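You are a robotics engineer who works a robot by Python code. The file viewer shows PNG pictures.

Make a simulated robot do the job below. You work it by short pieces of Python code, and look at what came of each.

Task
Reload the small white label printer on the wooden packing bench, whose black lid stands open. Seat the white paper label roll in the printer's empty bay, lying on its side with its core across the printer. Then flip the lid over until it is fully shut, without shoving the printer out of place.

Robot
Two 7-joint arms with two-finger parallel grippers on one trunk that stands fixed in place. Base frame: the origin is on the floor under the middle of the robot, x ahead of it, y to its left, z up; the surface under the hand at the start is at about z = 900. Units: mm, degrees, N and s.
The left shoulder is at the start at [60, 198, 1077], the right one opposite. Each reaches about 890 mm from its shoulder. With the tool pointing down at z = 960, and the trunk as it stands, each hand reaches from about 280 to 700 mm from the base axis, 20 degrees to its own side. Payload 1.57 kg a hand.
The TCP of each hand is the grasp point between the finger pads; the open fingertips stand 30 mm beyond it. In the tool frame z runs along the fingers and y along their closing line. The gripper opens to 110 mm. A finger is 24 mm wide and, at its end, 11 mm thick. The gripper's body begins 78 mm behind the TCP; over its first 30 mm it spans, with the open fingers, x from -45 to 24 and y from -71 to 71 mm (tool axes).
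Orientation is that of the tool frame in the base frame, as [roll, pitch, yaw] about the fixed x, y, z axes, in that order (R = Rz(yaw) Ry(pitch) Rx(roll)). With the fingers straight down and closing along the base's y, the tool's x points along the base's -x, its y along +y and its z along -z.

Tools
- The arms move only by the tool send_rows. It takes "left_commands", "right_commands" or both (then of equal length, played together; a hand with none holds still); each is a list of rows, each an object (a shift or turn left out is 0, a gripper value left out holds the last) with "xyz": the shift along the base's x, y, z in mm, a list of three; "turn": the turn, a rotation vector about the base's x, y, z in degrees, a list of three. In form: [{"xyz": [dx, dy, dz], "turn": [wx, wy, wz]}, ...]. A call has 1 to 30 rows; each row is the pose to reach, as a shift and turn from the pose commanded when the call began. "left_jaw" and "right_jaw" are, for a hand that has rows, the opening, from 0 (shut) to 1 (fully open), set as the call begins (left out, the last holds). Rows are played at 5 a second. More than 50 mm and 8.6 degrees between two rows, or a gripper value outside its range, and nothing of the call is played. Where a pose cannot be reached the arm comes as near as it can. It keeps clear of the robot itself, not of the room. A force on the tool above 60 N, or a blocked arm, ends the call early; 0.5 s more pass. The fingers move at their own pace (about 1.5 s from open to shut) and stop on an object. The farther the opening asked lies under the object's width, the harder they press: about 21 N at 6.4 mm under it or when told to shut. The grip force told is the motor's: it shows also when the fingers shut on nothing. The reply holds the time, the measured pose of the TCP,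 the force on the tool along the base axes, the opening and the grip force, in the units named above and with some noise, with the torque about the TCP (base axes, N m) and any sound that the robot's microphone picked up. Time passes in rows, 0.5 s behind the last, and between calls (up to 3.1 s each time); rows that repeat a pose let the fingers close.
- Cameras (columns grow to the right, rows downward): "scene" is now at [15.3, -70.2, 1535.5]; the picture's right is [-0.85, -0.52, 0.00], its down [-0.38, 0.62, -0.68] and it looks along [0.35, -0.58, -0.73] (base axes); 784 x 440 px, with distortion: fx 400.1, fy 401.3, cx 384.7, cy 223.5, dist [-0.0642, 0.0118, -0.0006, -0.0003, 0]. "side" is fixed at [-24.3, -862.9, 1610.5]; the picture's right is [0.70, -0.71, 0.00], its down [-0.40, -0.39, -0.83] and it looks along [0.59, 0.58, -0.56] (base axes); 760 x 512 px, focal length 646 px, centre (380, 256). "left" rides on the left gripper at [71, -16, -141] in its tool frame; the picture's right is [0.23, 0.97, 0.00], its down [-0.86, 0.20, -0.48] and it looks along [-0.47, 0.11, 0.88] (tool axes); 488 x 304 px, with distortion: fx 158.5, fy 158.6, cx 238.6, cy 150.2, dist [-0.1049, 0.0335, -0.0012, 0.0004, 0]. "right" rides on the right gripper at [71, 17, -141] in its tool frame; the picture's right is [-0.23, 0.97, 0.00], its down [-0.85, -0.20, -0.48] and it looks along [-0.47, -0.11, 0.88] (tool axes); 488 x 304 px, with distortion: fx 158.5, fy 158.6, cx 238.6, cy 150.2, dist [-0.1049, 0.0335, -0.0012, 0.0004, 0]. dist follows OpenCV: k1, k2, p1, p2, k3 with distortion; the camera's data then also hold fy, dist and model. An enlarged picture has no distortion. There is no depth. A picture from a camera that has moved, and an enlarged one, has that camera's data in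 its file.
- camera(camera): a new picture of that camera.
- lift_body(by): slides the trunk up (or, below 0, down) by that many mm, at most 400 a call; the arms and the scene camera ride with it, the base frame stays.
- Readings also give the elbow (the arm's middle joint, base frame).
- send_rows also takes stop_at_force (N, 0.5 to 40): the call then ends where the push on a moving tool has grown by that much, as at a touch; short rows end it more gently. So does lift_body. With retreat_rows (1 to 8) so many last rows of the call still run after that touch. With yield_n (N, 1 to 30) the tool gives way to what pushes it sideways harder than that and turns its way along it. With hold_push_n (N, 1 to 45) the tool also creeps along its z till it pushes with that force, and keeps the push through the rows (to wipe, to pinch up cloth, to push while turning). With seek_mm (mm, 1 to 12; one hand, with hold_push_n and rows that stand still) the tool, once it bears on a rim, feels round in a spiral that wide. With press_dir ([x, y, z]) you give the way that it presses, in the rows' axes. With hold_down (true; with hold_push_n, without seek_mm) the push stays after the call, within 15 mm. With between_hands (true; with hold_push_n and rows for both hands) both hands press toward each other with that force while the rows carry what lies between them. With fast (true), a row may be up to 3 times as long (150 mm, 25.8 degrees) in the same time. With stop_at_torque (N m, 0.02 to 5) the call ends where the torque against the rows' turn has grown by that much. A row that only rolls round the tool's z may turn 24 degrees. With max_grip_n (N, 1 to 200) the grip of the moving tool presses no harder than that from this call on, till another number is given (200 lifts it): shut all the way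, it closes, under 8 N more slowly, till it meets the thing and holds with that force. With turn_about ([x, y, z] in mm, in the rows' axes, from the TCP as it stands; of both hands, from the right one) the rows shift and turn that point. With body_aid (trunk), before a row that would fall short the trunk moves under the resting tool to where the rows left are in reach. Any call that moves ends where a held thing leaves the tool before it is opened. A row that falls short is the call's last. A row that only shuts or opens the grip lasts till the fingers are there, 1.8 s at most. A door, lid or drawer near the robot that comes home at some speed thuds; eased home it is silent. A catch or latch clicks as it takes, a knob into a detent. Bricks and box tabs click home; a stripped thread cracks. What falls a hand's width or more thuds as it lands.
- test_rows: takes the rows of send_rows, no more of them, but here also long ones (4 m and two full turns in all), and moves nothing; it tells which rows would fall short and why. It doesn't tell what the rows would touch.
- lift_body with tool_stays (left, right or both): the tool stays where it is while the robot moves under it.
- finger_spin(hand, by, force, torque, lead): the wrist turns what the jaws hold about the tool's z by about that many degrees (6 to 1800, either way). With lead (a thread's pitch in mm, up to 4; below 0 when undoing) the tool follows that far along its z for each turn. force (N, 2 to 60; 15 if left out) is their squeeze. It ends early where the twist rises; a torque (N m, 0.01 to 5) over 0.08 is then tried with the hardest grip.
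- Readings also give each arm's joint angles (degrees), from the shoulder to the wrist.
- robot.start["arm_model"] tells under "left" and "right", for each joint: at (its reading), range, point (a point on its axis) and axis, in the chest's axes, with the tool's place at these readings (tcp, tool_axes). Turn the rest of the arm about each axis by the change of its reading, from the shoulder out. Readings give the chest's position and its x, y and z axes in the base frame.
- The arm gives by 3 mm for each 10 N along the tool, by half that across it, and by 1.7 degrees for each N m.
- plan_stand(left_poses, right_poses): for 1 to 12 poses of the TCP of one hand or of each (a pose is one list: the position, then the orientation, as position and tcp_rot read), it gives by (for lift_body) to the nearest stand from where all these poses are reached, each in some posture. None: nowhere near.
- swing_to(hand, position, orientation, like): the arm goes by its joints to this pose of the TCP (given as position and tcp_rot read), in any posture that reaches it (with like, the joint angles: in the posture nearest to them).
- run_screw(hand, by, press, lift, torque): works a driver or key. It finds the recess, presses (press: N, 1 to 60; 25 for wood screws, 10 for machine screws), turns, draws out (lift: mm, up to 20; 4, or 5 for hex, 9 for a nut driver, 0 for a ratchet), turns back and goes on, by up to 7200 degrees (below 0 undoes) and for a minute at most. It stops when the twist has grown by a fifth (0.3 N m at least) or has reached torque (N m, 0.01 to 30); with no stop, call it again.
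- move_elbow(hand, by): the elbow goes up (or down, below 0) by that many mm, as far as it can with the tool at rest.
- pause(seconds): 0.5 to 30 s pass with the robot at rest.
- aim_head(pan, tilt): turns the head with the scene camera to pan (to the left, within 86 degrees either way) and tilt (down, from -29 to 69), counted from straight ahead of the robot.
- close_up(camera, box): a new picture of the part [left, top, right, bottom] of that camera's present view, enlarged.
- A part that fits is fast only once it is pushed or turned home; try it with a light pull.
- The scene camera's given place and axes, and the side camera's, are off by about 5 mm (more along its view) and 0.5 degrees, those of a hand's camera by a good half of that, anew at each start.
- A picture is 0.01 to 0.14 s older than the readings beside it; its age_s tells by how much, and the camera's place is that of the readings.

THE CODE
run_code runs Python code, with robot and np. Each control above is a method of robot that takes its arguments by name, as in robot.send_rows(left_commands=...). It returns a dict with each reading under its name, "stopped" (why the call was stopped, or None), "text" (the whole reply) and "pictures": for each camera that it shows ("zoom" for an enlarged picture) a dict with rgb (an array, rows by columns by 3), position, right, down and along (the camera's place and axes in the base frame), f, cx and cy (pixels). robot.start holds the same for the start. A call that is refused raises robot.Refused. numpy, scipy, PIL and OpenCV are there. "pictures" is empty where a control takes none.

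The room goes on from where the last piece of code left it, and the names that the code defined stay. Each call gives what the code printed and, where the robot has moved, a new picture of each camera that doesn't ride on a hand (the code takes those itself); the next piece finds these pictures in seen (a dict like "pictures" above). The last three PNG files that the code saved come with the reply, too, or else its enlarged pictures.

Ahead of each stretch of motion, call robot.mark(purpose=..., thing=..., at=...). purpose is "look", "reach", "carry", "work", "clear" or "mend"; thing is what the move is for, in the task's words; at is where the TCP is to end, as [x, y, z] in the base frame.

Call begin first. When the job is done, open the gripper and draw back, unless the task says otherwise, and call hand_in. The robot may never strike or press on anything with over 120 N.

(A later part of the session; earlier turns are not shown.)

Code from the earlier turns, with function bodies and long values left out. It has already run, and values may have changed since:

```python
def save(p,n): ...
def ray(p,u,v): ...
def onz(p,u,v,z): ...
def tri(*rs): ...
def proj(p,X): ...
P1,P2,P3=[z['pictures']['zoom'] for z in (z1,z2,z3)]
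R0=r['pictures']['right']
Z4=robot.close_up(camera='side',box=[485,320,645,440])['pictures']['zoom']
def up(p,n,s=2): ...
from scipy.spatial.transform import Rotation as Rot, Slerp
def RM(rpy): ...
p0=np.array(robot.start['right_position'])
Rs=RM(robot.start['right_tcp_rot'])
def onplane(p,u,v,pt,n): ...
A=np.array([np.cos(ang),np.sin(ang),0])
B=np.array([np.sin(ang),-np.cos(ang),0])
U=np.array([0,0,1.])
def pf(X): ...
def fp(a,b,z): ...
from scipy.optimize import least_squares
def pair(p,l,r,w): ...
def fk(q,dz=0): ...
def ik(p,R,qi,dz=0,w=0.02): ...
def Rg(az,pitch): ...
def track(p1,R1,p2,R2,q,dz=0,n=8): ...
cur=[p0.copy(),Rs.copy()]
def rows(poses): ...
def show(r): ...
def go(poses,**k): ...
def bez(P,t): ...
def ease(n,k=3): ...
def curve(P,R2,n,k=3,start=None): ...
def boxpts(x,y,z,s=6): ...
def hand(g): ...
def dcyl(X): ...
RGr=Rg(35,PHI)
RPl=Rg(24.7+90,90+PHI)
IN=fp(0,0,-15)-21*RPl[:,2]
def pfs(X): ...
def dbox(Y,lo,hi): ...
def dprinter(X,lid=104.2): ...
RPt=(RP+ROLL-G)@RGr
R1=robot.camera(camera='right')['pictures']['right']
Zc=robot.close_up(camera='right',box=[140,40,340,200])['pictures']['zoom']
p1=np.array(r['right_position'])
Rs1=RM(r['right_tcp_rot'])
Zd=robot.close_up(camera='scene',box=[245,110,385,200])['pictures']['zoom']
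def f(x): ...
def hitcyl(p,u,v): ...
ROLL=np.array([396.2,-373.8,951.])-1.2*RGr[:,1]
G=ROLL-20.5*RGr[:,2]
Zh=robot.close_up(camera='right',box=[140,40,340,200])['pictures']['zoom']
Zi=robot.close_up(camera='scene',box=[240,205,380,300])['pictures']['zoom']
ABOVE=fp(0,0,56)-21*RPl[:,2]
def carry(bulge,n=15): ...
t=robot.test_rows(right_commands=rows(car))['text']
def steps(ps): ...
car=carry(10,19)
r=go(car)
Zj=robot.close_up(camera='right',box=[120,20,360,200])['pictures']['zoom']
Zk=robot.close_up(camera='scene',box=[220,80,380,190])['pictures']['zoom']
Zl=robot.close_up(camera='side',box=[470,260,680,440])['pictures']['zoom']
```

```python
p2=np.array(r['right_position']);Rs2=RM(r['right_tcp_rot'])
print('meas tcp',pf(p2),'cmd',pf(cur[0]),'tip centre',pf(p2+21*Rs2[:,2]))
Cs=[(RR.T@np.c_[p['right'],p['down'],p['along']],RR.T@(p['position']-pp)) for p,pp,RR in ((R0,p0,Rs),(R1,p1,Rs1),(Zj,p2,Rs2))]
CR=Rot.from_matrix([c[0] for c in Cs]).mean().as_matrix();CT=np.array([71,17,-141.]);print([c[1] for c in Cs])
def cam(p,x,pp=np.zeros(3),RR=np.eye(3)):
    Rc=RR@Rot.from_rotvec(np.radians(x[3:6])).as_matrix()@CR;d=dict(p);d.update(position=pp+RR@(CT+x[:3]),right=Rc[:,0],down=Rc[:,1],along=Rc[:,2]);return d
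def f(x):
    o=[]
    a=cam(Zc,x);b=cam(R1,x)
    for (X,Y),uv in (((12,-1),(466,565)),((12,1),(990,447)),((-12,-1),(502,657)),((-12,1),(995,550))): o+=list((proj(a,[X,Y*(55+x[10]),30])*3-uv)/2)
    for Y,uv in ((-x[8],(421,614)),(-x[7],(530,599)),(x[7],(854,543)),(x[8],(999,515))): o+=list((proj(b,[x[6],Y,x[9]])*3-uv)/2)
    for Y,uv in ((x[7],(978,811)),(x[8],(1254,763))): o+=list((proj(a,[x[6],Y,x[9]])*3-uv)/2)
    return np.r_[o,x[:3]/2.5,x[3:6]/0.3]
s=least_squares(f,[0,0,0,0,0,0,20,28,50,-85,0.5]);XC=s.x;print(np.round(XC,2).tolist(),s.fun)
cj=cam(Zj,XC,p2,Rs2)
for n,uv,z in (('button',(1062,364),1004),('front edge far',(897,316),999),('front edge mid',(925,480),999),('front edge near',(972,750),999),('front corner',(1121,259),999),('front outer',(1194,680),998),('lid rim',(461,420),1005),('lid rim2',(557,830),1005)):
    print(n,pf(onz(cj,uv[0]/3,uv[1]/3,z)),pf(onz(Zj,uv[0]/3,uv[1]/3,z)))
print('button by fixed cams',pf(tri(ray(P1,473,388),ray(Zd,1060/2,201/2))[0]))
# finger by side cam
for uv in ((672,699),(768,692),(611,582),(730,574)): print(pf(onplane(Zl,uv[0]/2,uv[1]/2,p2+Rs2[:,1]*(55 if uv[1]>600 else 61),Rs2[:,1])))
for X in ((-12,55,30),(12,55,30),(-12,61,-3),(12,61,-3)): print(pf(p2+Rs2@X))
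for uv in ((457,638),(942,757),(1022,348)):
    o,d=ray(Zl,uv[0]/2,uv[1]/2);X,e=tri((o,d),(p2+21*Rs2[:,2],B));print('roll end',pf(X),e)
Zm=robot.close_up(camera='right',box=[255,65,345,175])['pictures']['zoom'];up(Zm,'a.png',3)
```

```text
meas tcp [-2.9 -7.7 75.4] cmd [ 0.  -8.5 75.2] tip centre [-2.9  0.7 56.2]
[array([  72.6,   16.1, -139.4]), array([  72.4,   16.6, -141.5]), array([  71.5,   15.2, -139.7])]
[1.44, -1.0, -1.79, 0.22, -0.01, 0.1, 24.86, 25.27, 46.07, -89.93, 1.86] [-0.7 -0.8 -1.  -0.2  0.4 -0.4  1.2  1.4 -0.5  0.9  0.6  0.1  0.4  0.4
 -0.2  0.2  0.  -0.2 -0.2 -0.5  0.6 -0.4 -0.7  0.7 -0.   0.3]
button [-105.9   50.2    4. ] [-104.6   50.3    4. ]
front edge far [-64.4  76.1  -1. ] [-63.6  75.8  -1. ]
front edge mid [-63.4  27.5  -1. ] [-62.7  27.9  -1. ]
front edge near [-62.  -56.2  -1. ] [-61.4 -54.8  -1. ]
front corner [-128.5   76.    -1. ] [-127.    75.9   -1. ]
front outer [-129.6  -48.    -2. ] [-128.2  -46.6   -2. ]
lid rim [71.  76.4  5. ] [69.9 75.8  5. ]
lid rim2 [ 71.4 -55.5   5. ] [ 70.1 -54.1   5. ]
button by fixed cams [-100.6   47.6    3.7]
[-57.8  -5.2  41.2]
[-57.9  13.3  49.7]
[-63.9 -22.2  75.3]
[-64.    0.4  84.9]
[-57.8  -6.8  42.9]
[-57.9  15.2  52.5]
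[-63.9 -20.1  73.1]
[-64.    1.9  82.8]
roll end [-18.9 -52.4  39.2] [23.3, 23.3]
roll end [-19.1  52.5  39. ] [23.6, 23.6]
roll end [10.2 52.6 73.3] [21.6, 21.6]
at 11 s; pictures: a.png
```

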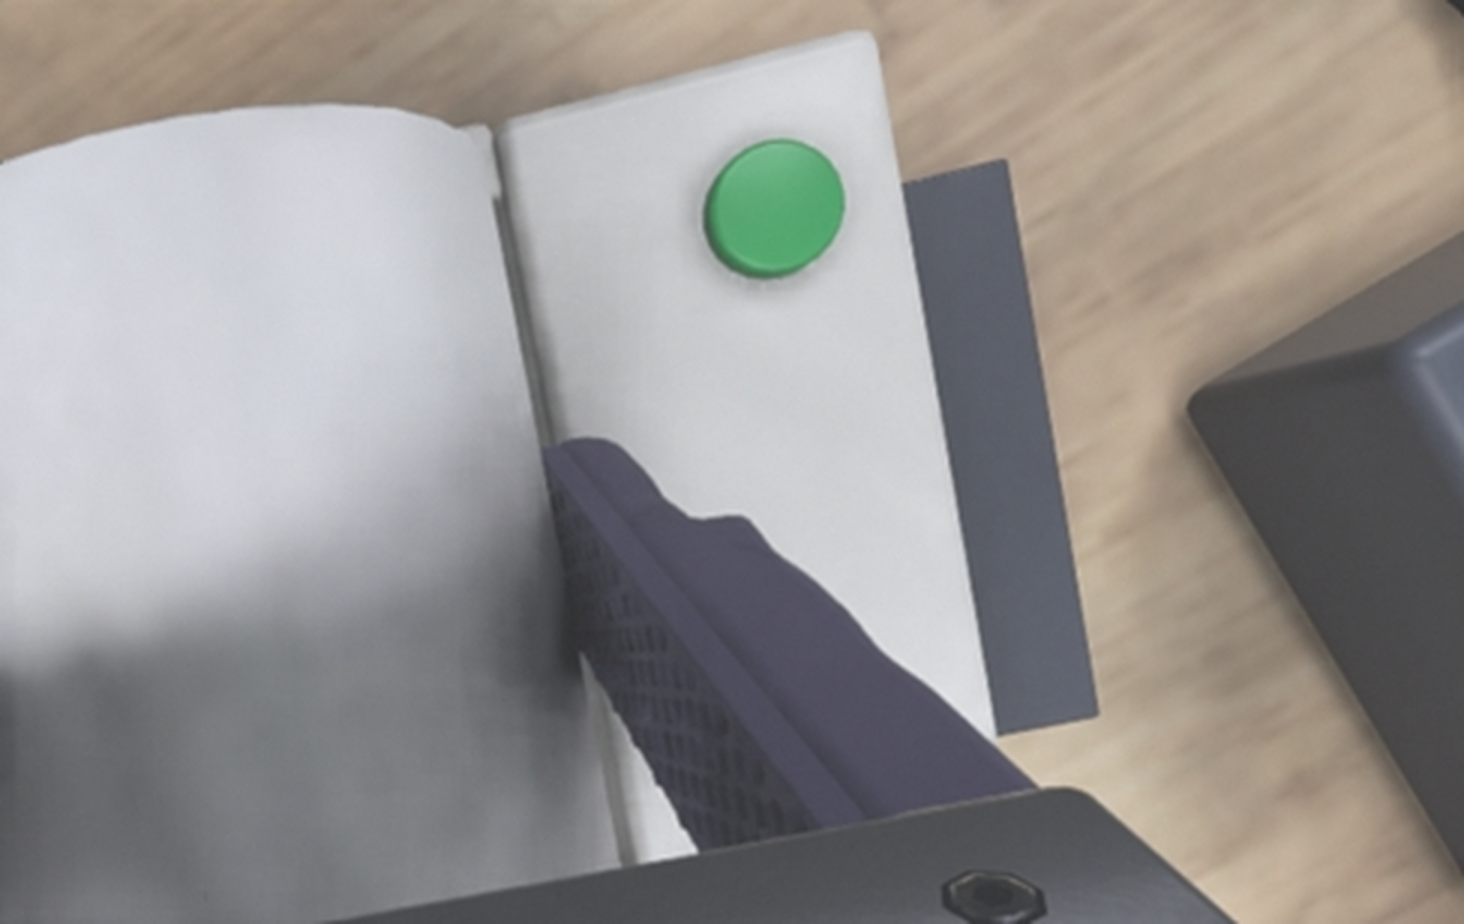

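```python
MID=fp(0,-0.5,21)-21*RPl[:,2]
r=go(curve([MID],RPl,4,2))
p3=np.array(r['right_position']);Rs3=RM(r['right_tcp_rot']);print('meas',pf(p3),'cmd',pf(cur[0]))
zz=robot.close_up(camera='right',box=[140,40,360,190]);print([k for k in zz]);Zn=zz['pictures']['zoom'];up(Zn,'a.png',3)
Zo=robot.close_up(camera='side',box=[495,325,645,435])['pictures']['zoom'];up(Zo,'b.png')
```

```text
{'stopped': None, 'time_s': 12.7, 'right_position': [576.8, -600.0, 1042.1], 'right_tcp_rot': [-179.8, -23.7, -65.5], 'right_ft_force': [0.0, 0.0, -3.2], 'right_torque': [0.04, 0.03, -0.01], 'right_finger_gap': 91.7, 'right_grip_force': 21.0, 'right_joint angles': [-2.5, 40.1, -55.5, 58.1, 6.9, 60.3, -153.0], 'right_elbow': [275.3, -293.9, 1276.5], "right joints allow a turn about the tool's z of": [350.0, -20.0], 'trunk travel left (down, up)': [-525.0, 65.0], 'chest position': [2.4, -0.3, 1075.6]}
meas [-1.9 -9.7 42.1] cmd [ 0.  -9.  40.2]
['stopped', 'text', '1.91 times; it has an f, cx and cy of its own', 'pictures']
at 13 s; pictures: scene, side, a.png, b.png
```

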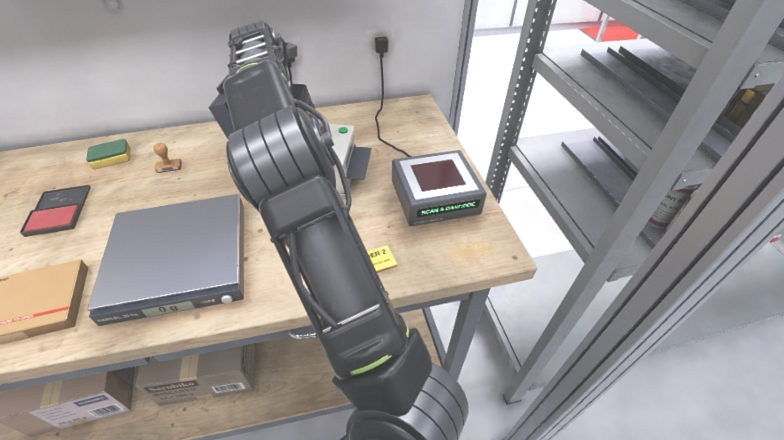

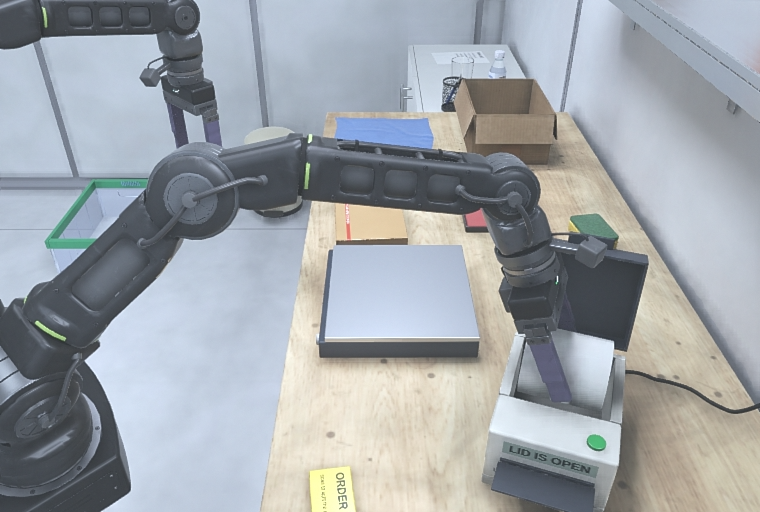

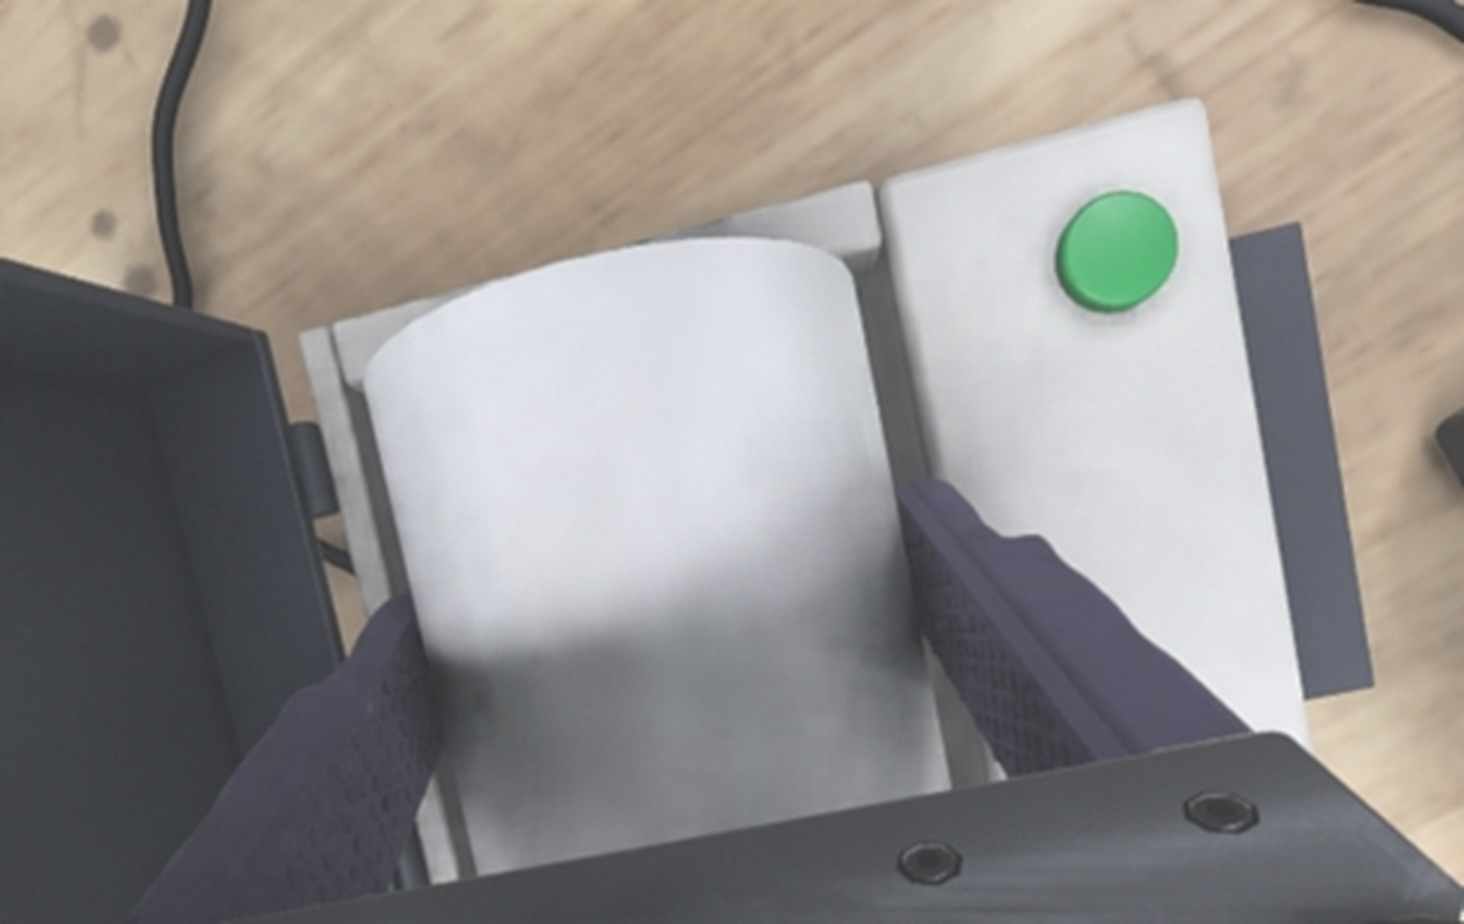

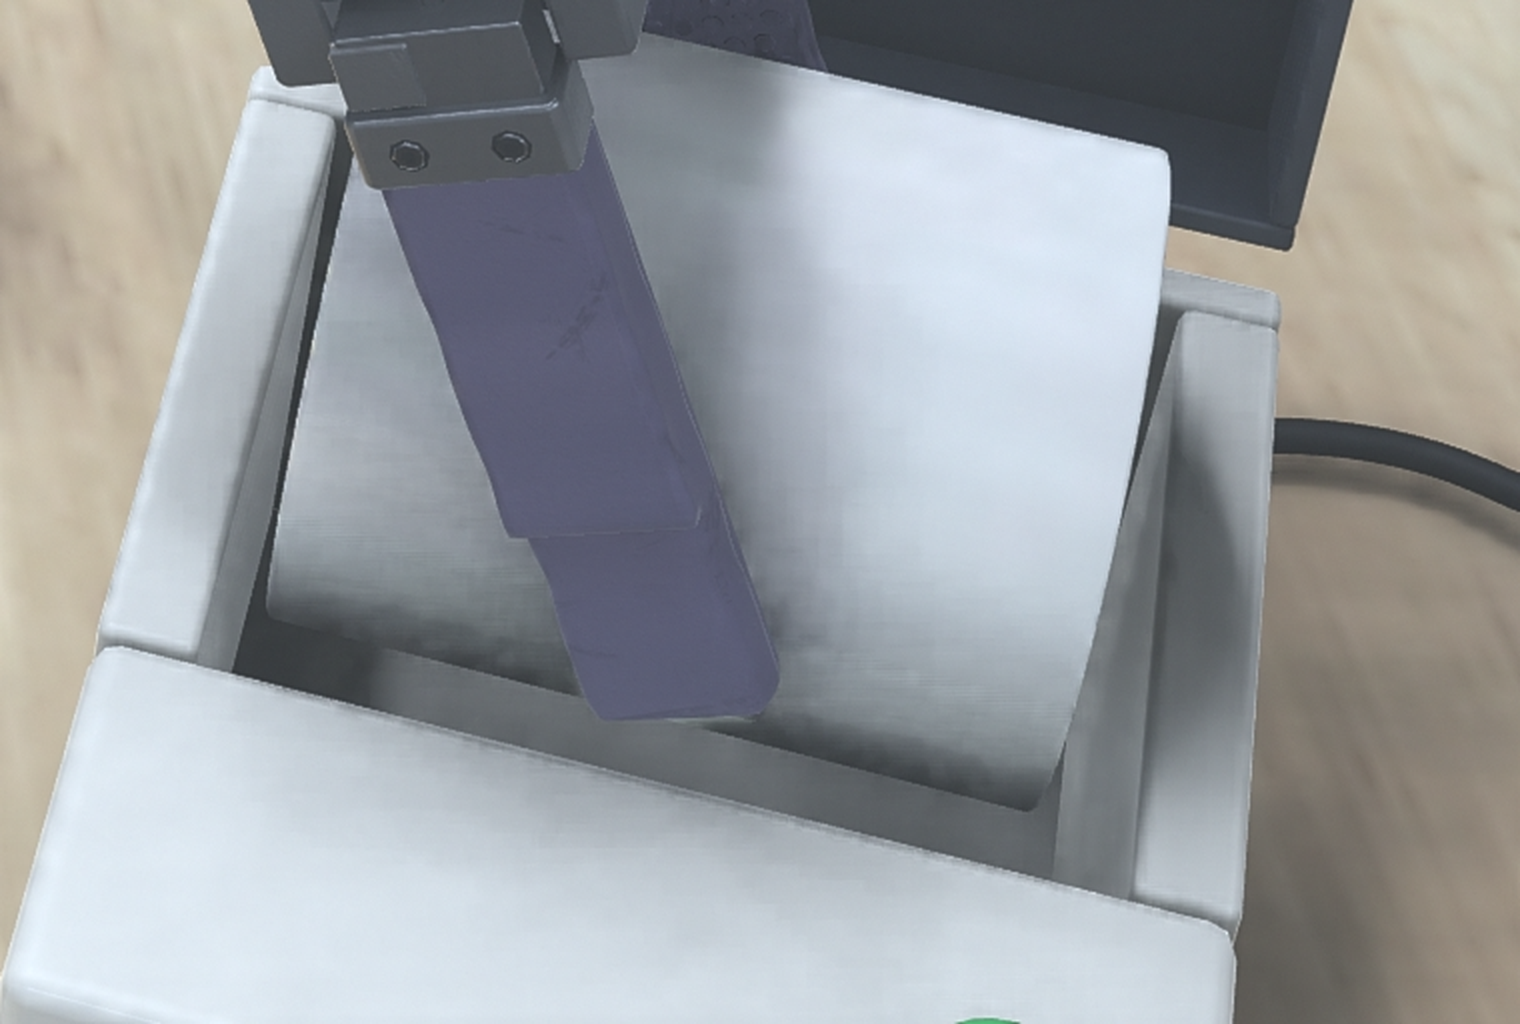

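```python
cn=cam(Zn,XC,p3,Rs3)
for z in (999,1002):
    print(z,[ (n,pf(onz(cn,u/3,v/3,z))[:2]) for n,u,v in (('front seam',876,188),('front',927,470),('front near',990,780),('rear seam',332,330),('rear',391,590),('rear near',460,870))])
for n,uv in (('front finger outer',(950,490)),('front finger outer2',(975,520)),('rear finger outer',(375,613)),('rear outer2',(352,652)),('f step',(1043,538)),('r step',(298,692))):
    X=onplane(cn,uv[0]/3,uv[1]/3,p3+Rs3[:,0]*11,Rs3[:,0]);print(n,pf(X),Rs3.T@(X-p3))
print(pf(tri(ray(cn,1119/3,248/3),ray(P1,473,388))[0]),pf(tri(ray(cn,1119/3,248/3),ray(cj,1063/3,363/3))[0]))
```

```text
999 [('front seam', array([-61.6,  76.1])), ('front', array([-61.1,  16.7])), ('front near', array([-62. , -52.3])), ('rear seam', array([60.7, 76.4])), ('rear', array([61.2, 17. ])), ('rear near', array([ 60.6, -50.2]))]
1002 [('front seam', array([-61.,  75.])), ('front', array([-60.5,  16.4])), ('front near', array([-61.3, -51.5])), ('rear seam', array([59.5, 75.3])), ('rear', array([60.1, 16.7])), ('rear near', array([ 59.4, -49.5]))]
front finger outer [-59.2   9.9  24.3] [11.  57.3 24.1]
front finger outer2 [-58.8   3.1  39.9] [11.  56.8  7. ]
rear finger outer [56.4 11.1 22.5] [ 11.  -58.3  26.4]
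rear outer2 [55.7  3.9 38.9] [ 11.  -57.6   8.5]
f step [-65.4  -2.2  52. ] [11.  63.5 -6.2]
r step [61.7 -1.2 50.7] [ 11.  -63.7  -4.3]
[-103.2   48.6    7.8] [-109.6   53.    -6. ]
at 13 s; pictures: none, as the robot has not moved
```

```python
ps=[(fp(1.0,0,z)-21*RPl[:,2],RPl) for z in (16,11,6,1,-4,-9,-14)]
r=go(ps,stop_at_force=4)
p4=np.array(r['right_position']);Rs4=RM(r['right_tcp_rot']);print('meas',pf(p4),'cmd',pf(cur[0]))
Zn2=robot.close_up(camera='right',box=[140,40,360,190])['pictures']['zoom'];up(Zn2,'a.png',3)
Zo2=robot.close_up(camera='side',box=[495,325,645,435])['pictures']['zoom'];up(Zo2,'b.png')
```

```text
{'stopped': None, 'time_s': 14.6, 'right_position': [577.6, -599.5, 1005.8], 'right_tcp_rot': [-179.8, -23.6, -65.4], 'right_ft_force': [-0.7, -0.3, -3.5], 'right_torque': [0.01, 0.03, 0.01], 'right_finger_gap': 91.7, 'right_grip_force': 20.7, 'right_joint angles': [-1.9, 41.4, -54.3, 62.1, 6.9, 55.2, -152.4], 'right_elbow': [281.3, -294.4, 1275.6], "right joints allow a turn about the tool's z of": [350.0, -30.0], 'trunk travel left (down, up)': [-525.0, 65.0], 'chest position': [2.5, -0.4, 1075.6]}
meas [-1.  -9.8  5.8] cmd [ 1.  -8.5  5.2]
at 15 s; pictures: scene, side, a.png, b.png
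```

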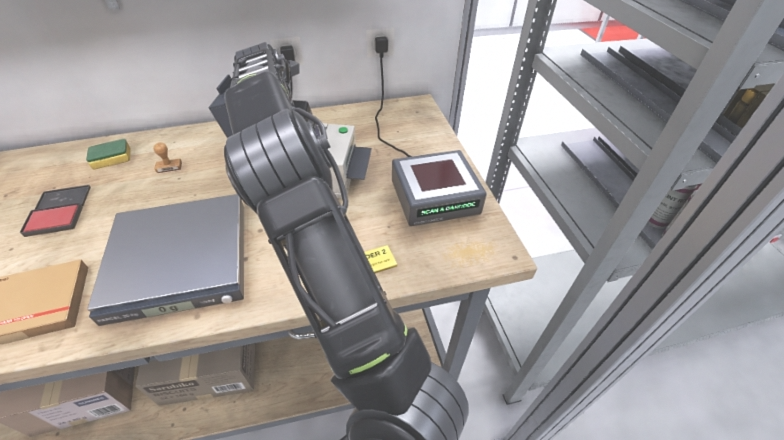

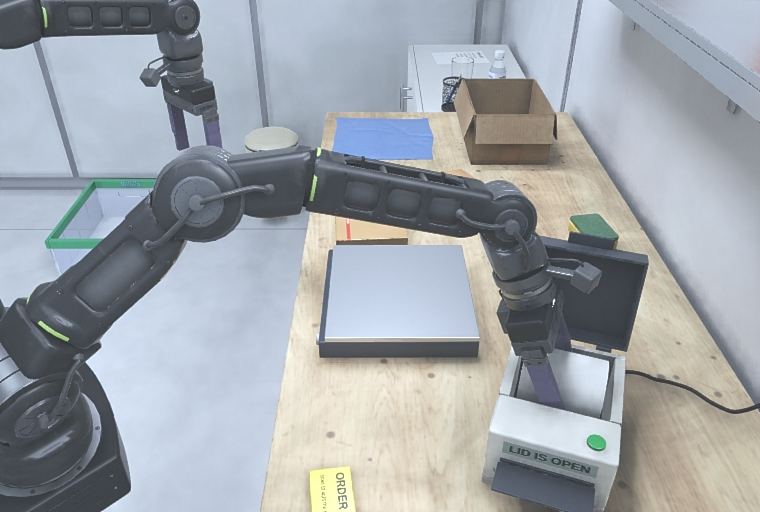

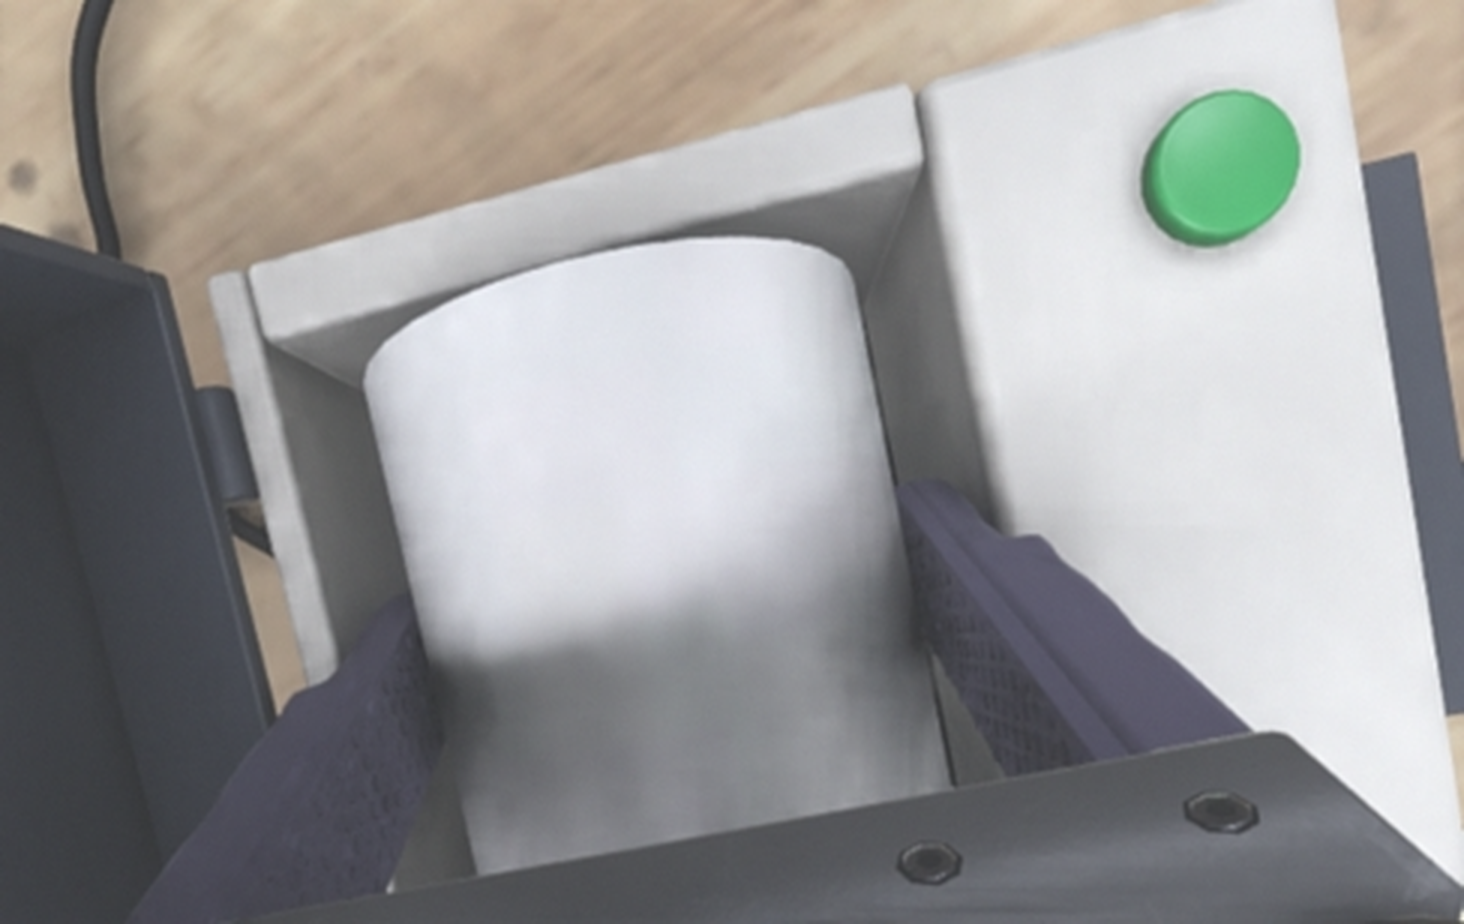

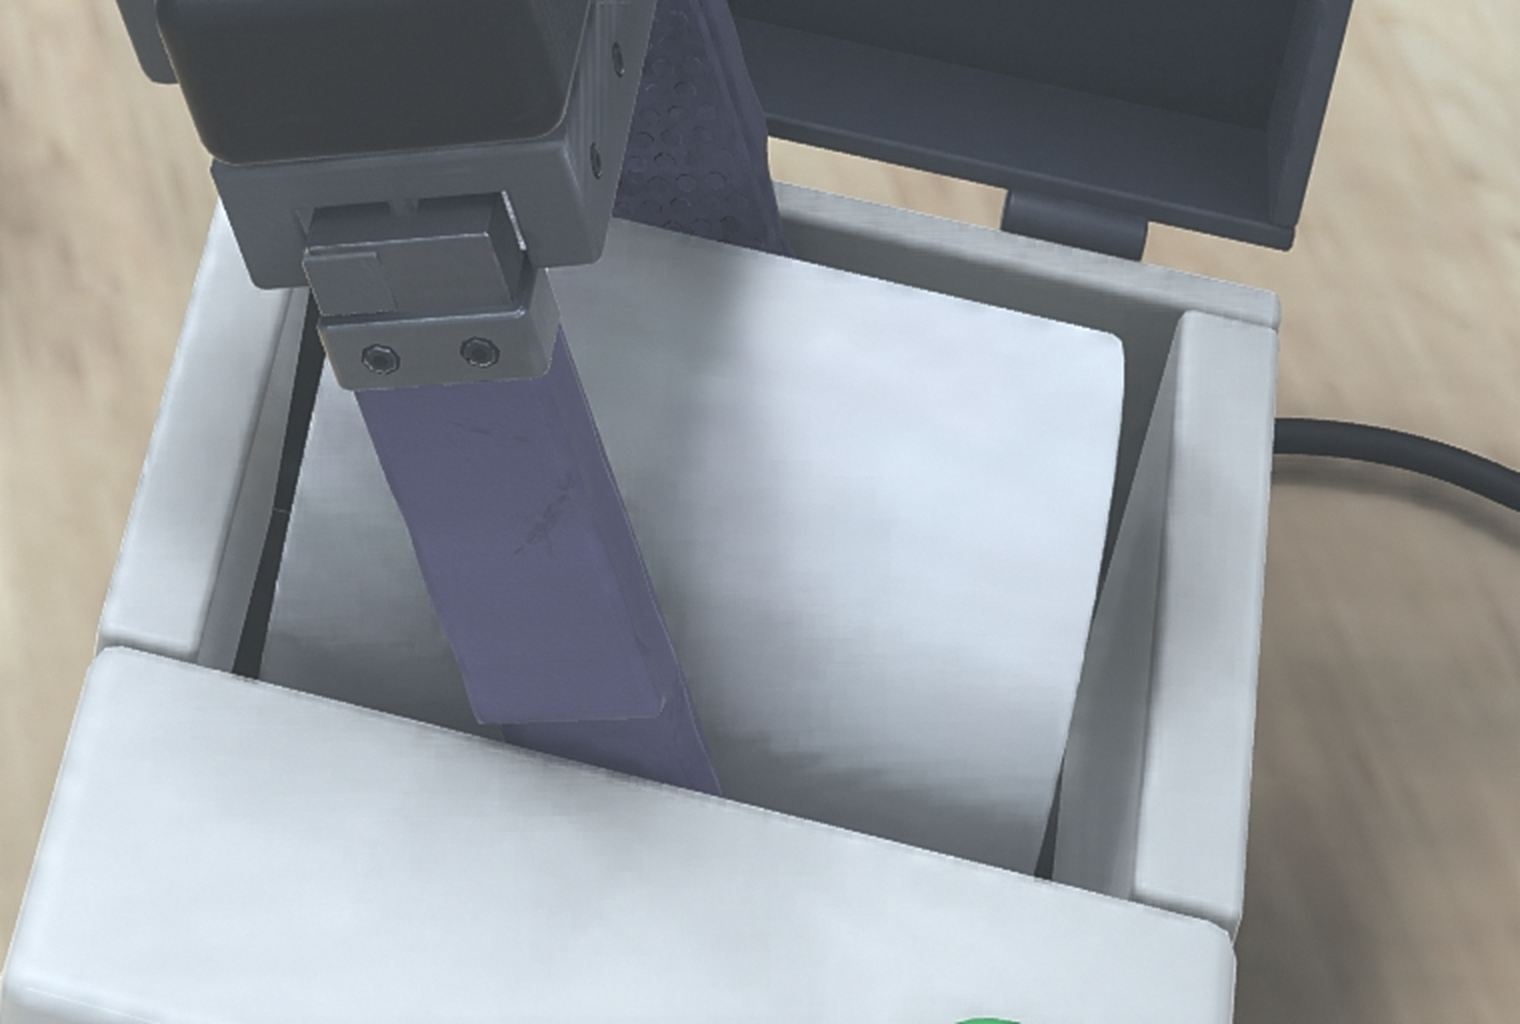

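```python
pl=fp(1.0,0,-16.5)-21*RPl[:,2]
robot.mark(purpose='clear',thing='white paper label roll',at=pl.tolist())
r=go([(pl,RPl),(pl,RPl)],right_jaw=94.9/110)
p4=np.array(r['right_position']);Rs4=RM(r['right_tcp_rot']);print('meas',pf(p4),'cmd',pf(cur[0]))
Zn3=robot.close_up(camera='right',box=[140,40,360,190])['pictures']['zoom'];up(Zn3,'a.png',3)
Zo3=robot.close_up(camera='side',box=[495,325,645,435])['pictures']['zoom'];up(Zo3,'b.png')
R4=robot.camera(camera='right')['pictures']['right'];up(R4,'c.png',3)
```

```text
{'stopped': None, 'time_s': 15.2, 'right_position': [577.5, -600.2, 1004.9], 'right_tcp_rot': [-179.7, -24.1, -65.5], 'right_ft_force': [-0.3, -2.3, 2.2], 'right_torque': [0.02, -0.06, 0.03], 'right_finger_gap': 94.0, 'right_grip_force': 0.0, 'right_joint angles': [-2.4, 41.2, -54.5, 63.1, 6.6, 54.0, -152.1], 'right_elbow': [277.6, -291.8, 1276.3], "right joints allow a turn about the tool's z of": [350.0, -30.0], 'trunk travel left (down, up)': [-525.0, 65.0], 'chest position': [2.1, -0.1, 1075.7]}
meas [-1.4 -9.2  4.9] cmd [ 1.  -8.5  2.7]
at 15 s; pictures: scene, side, a.png, b.png, c.png
```

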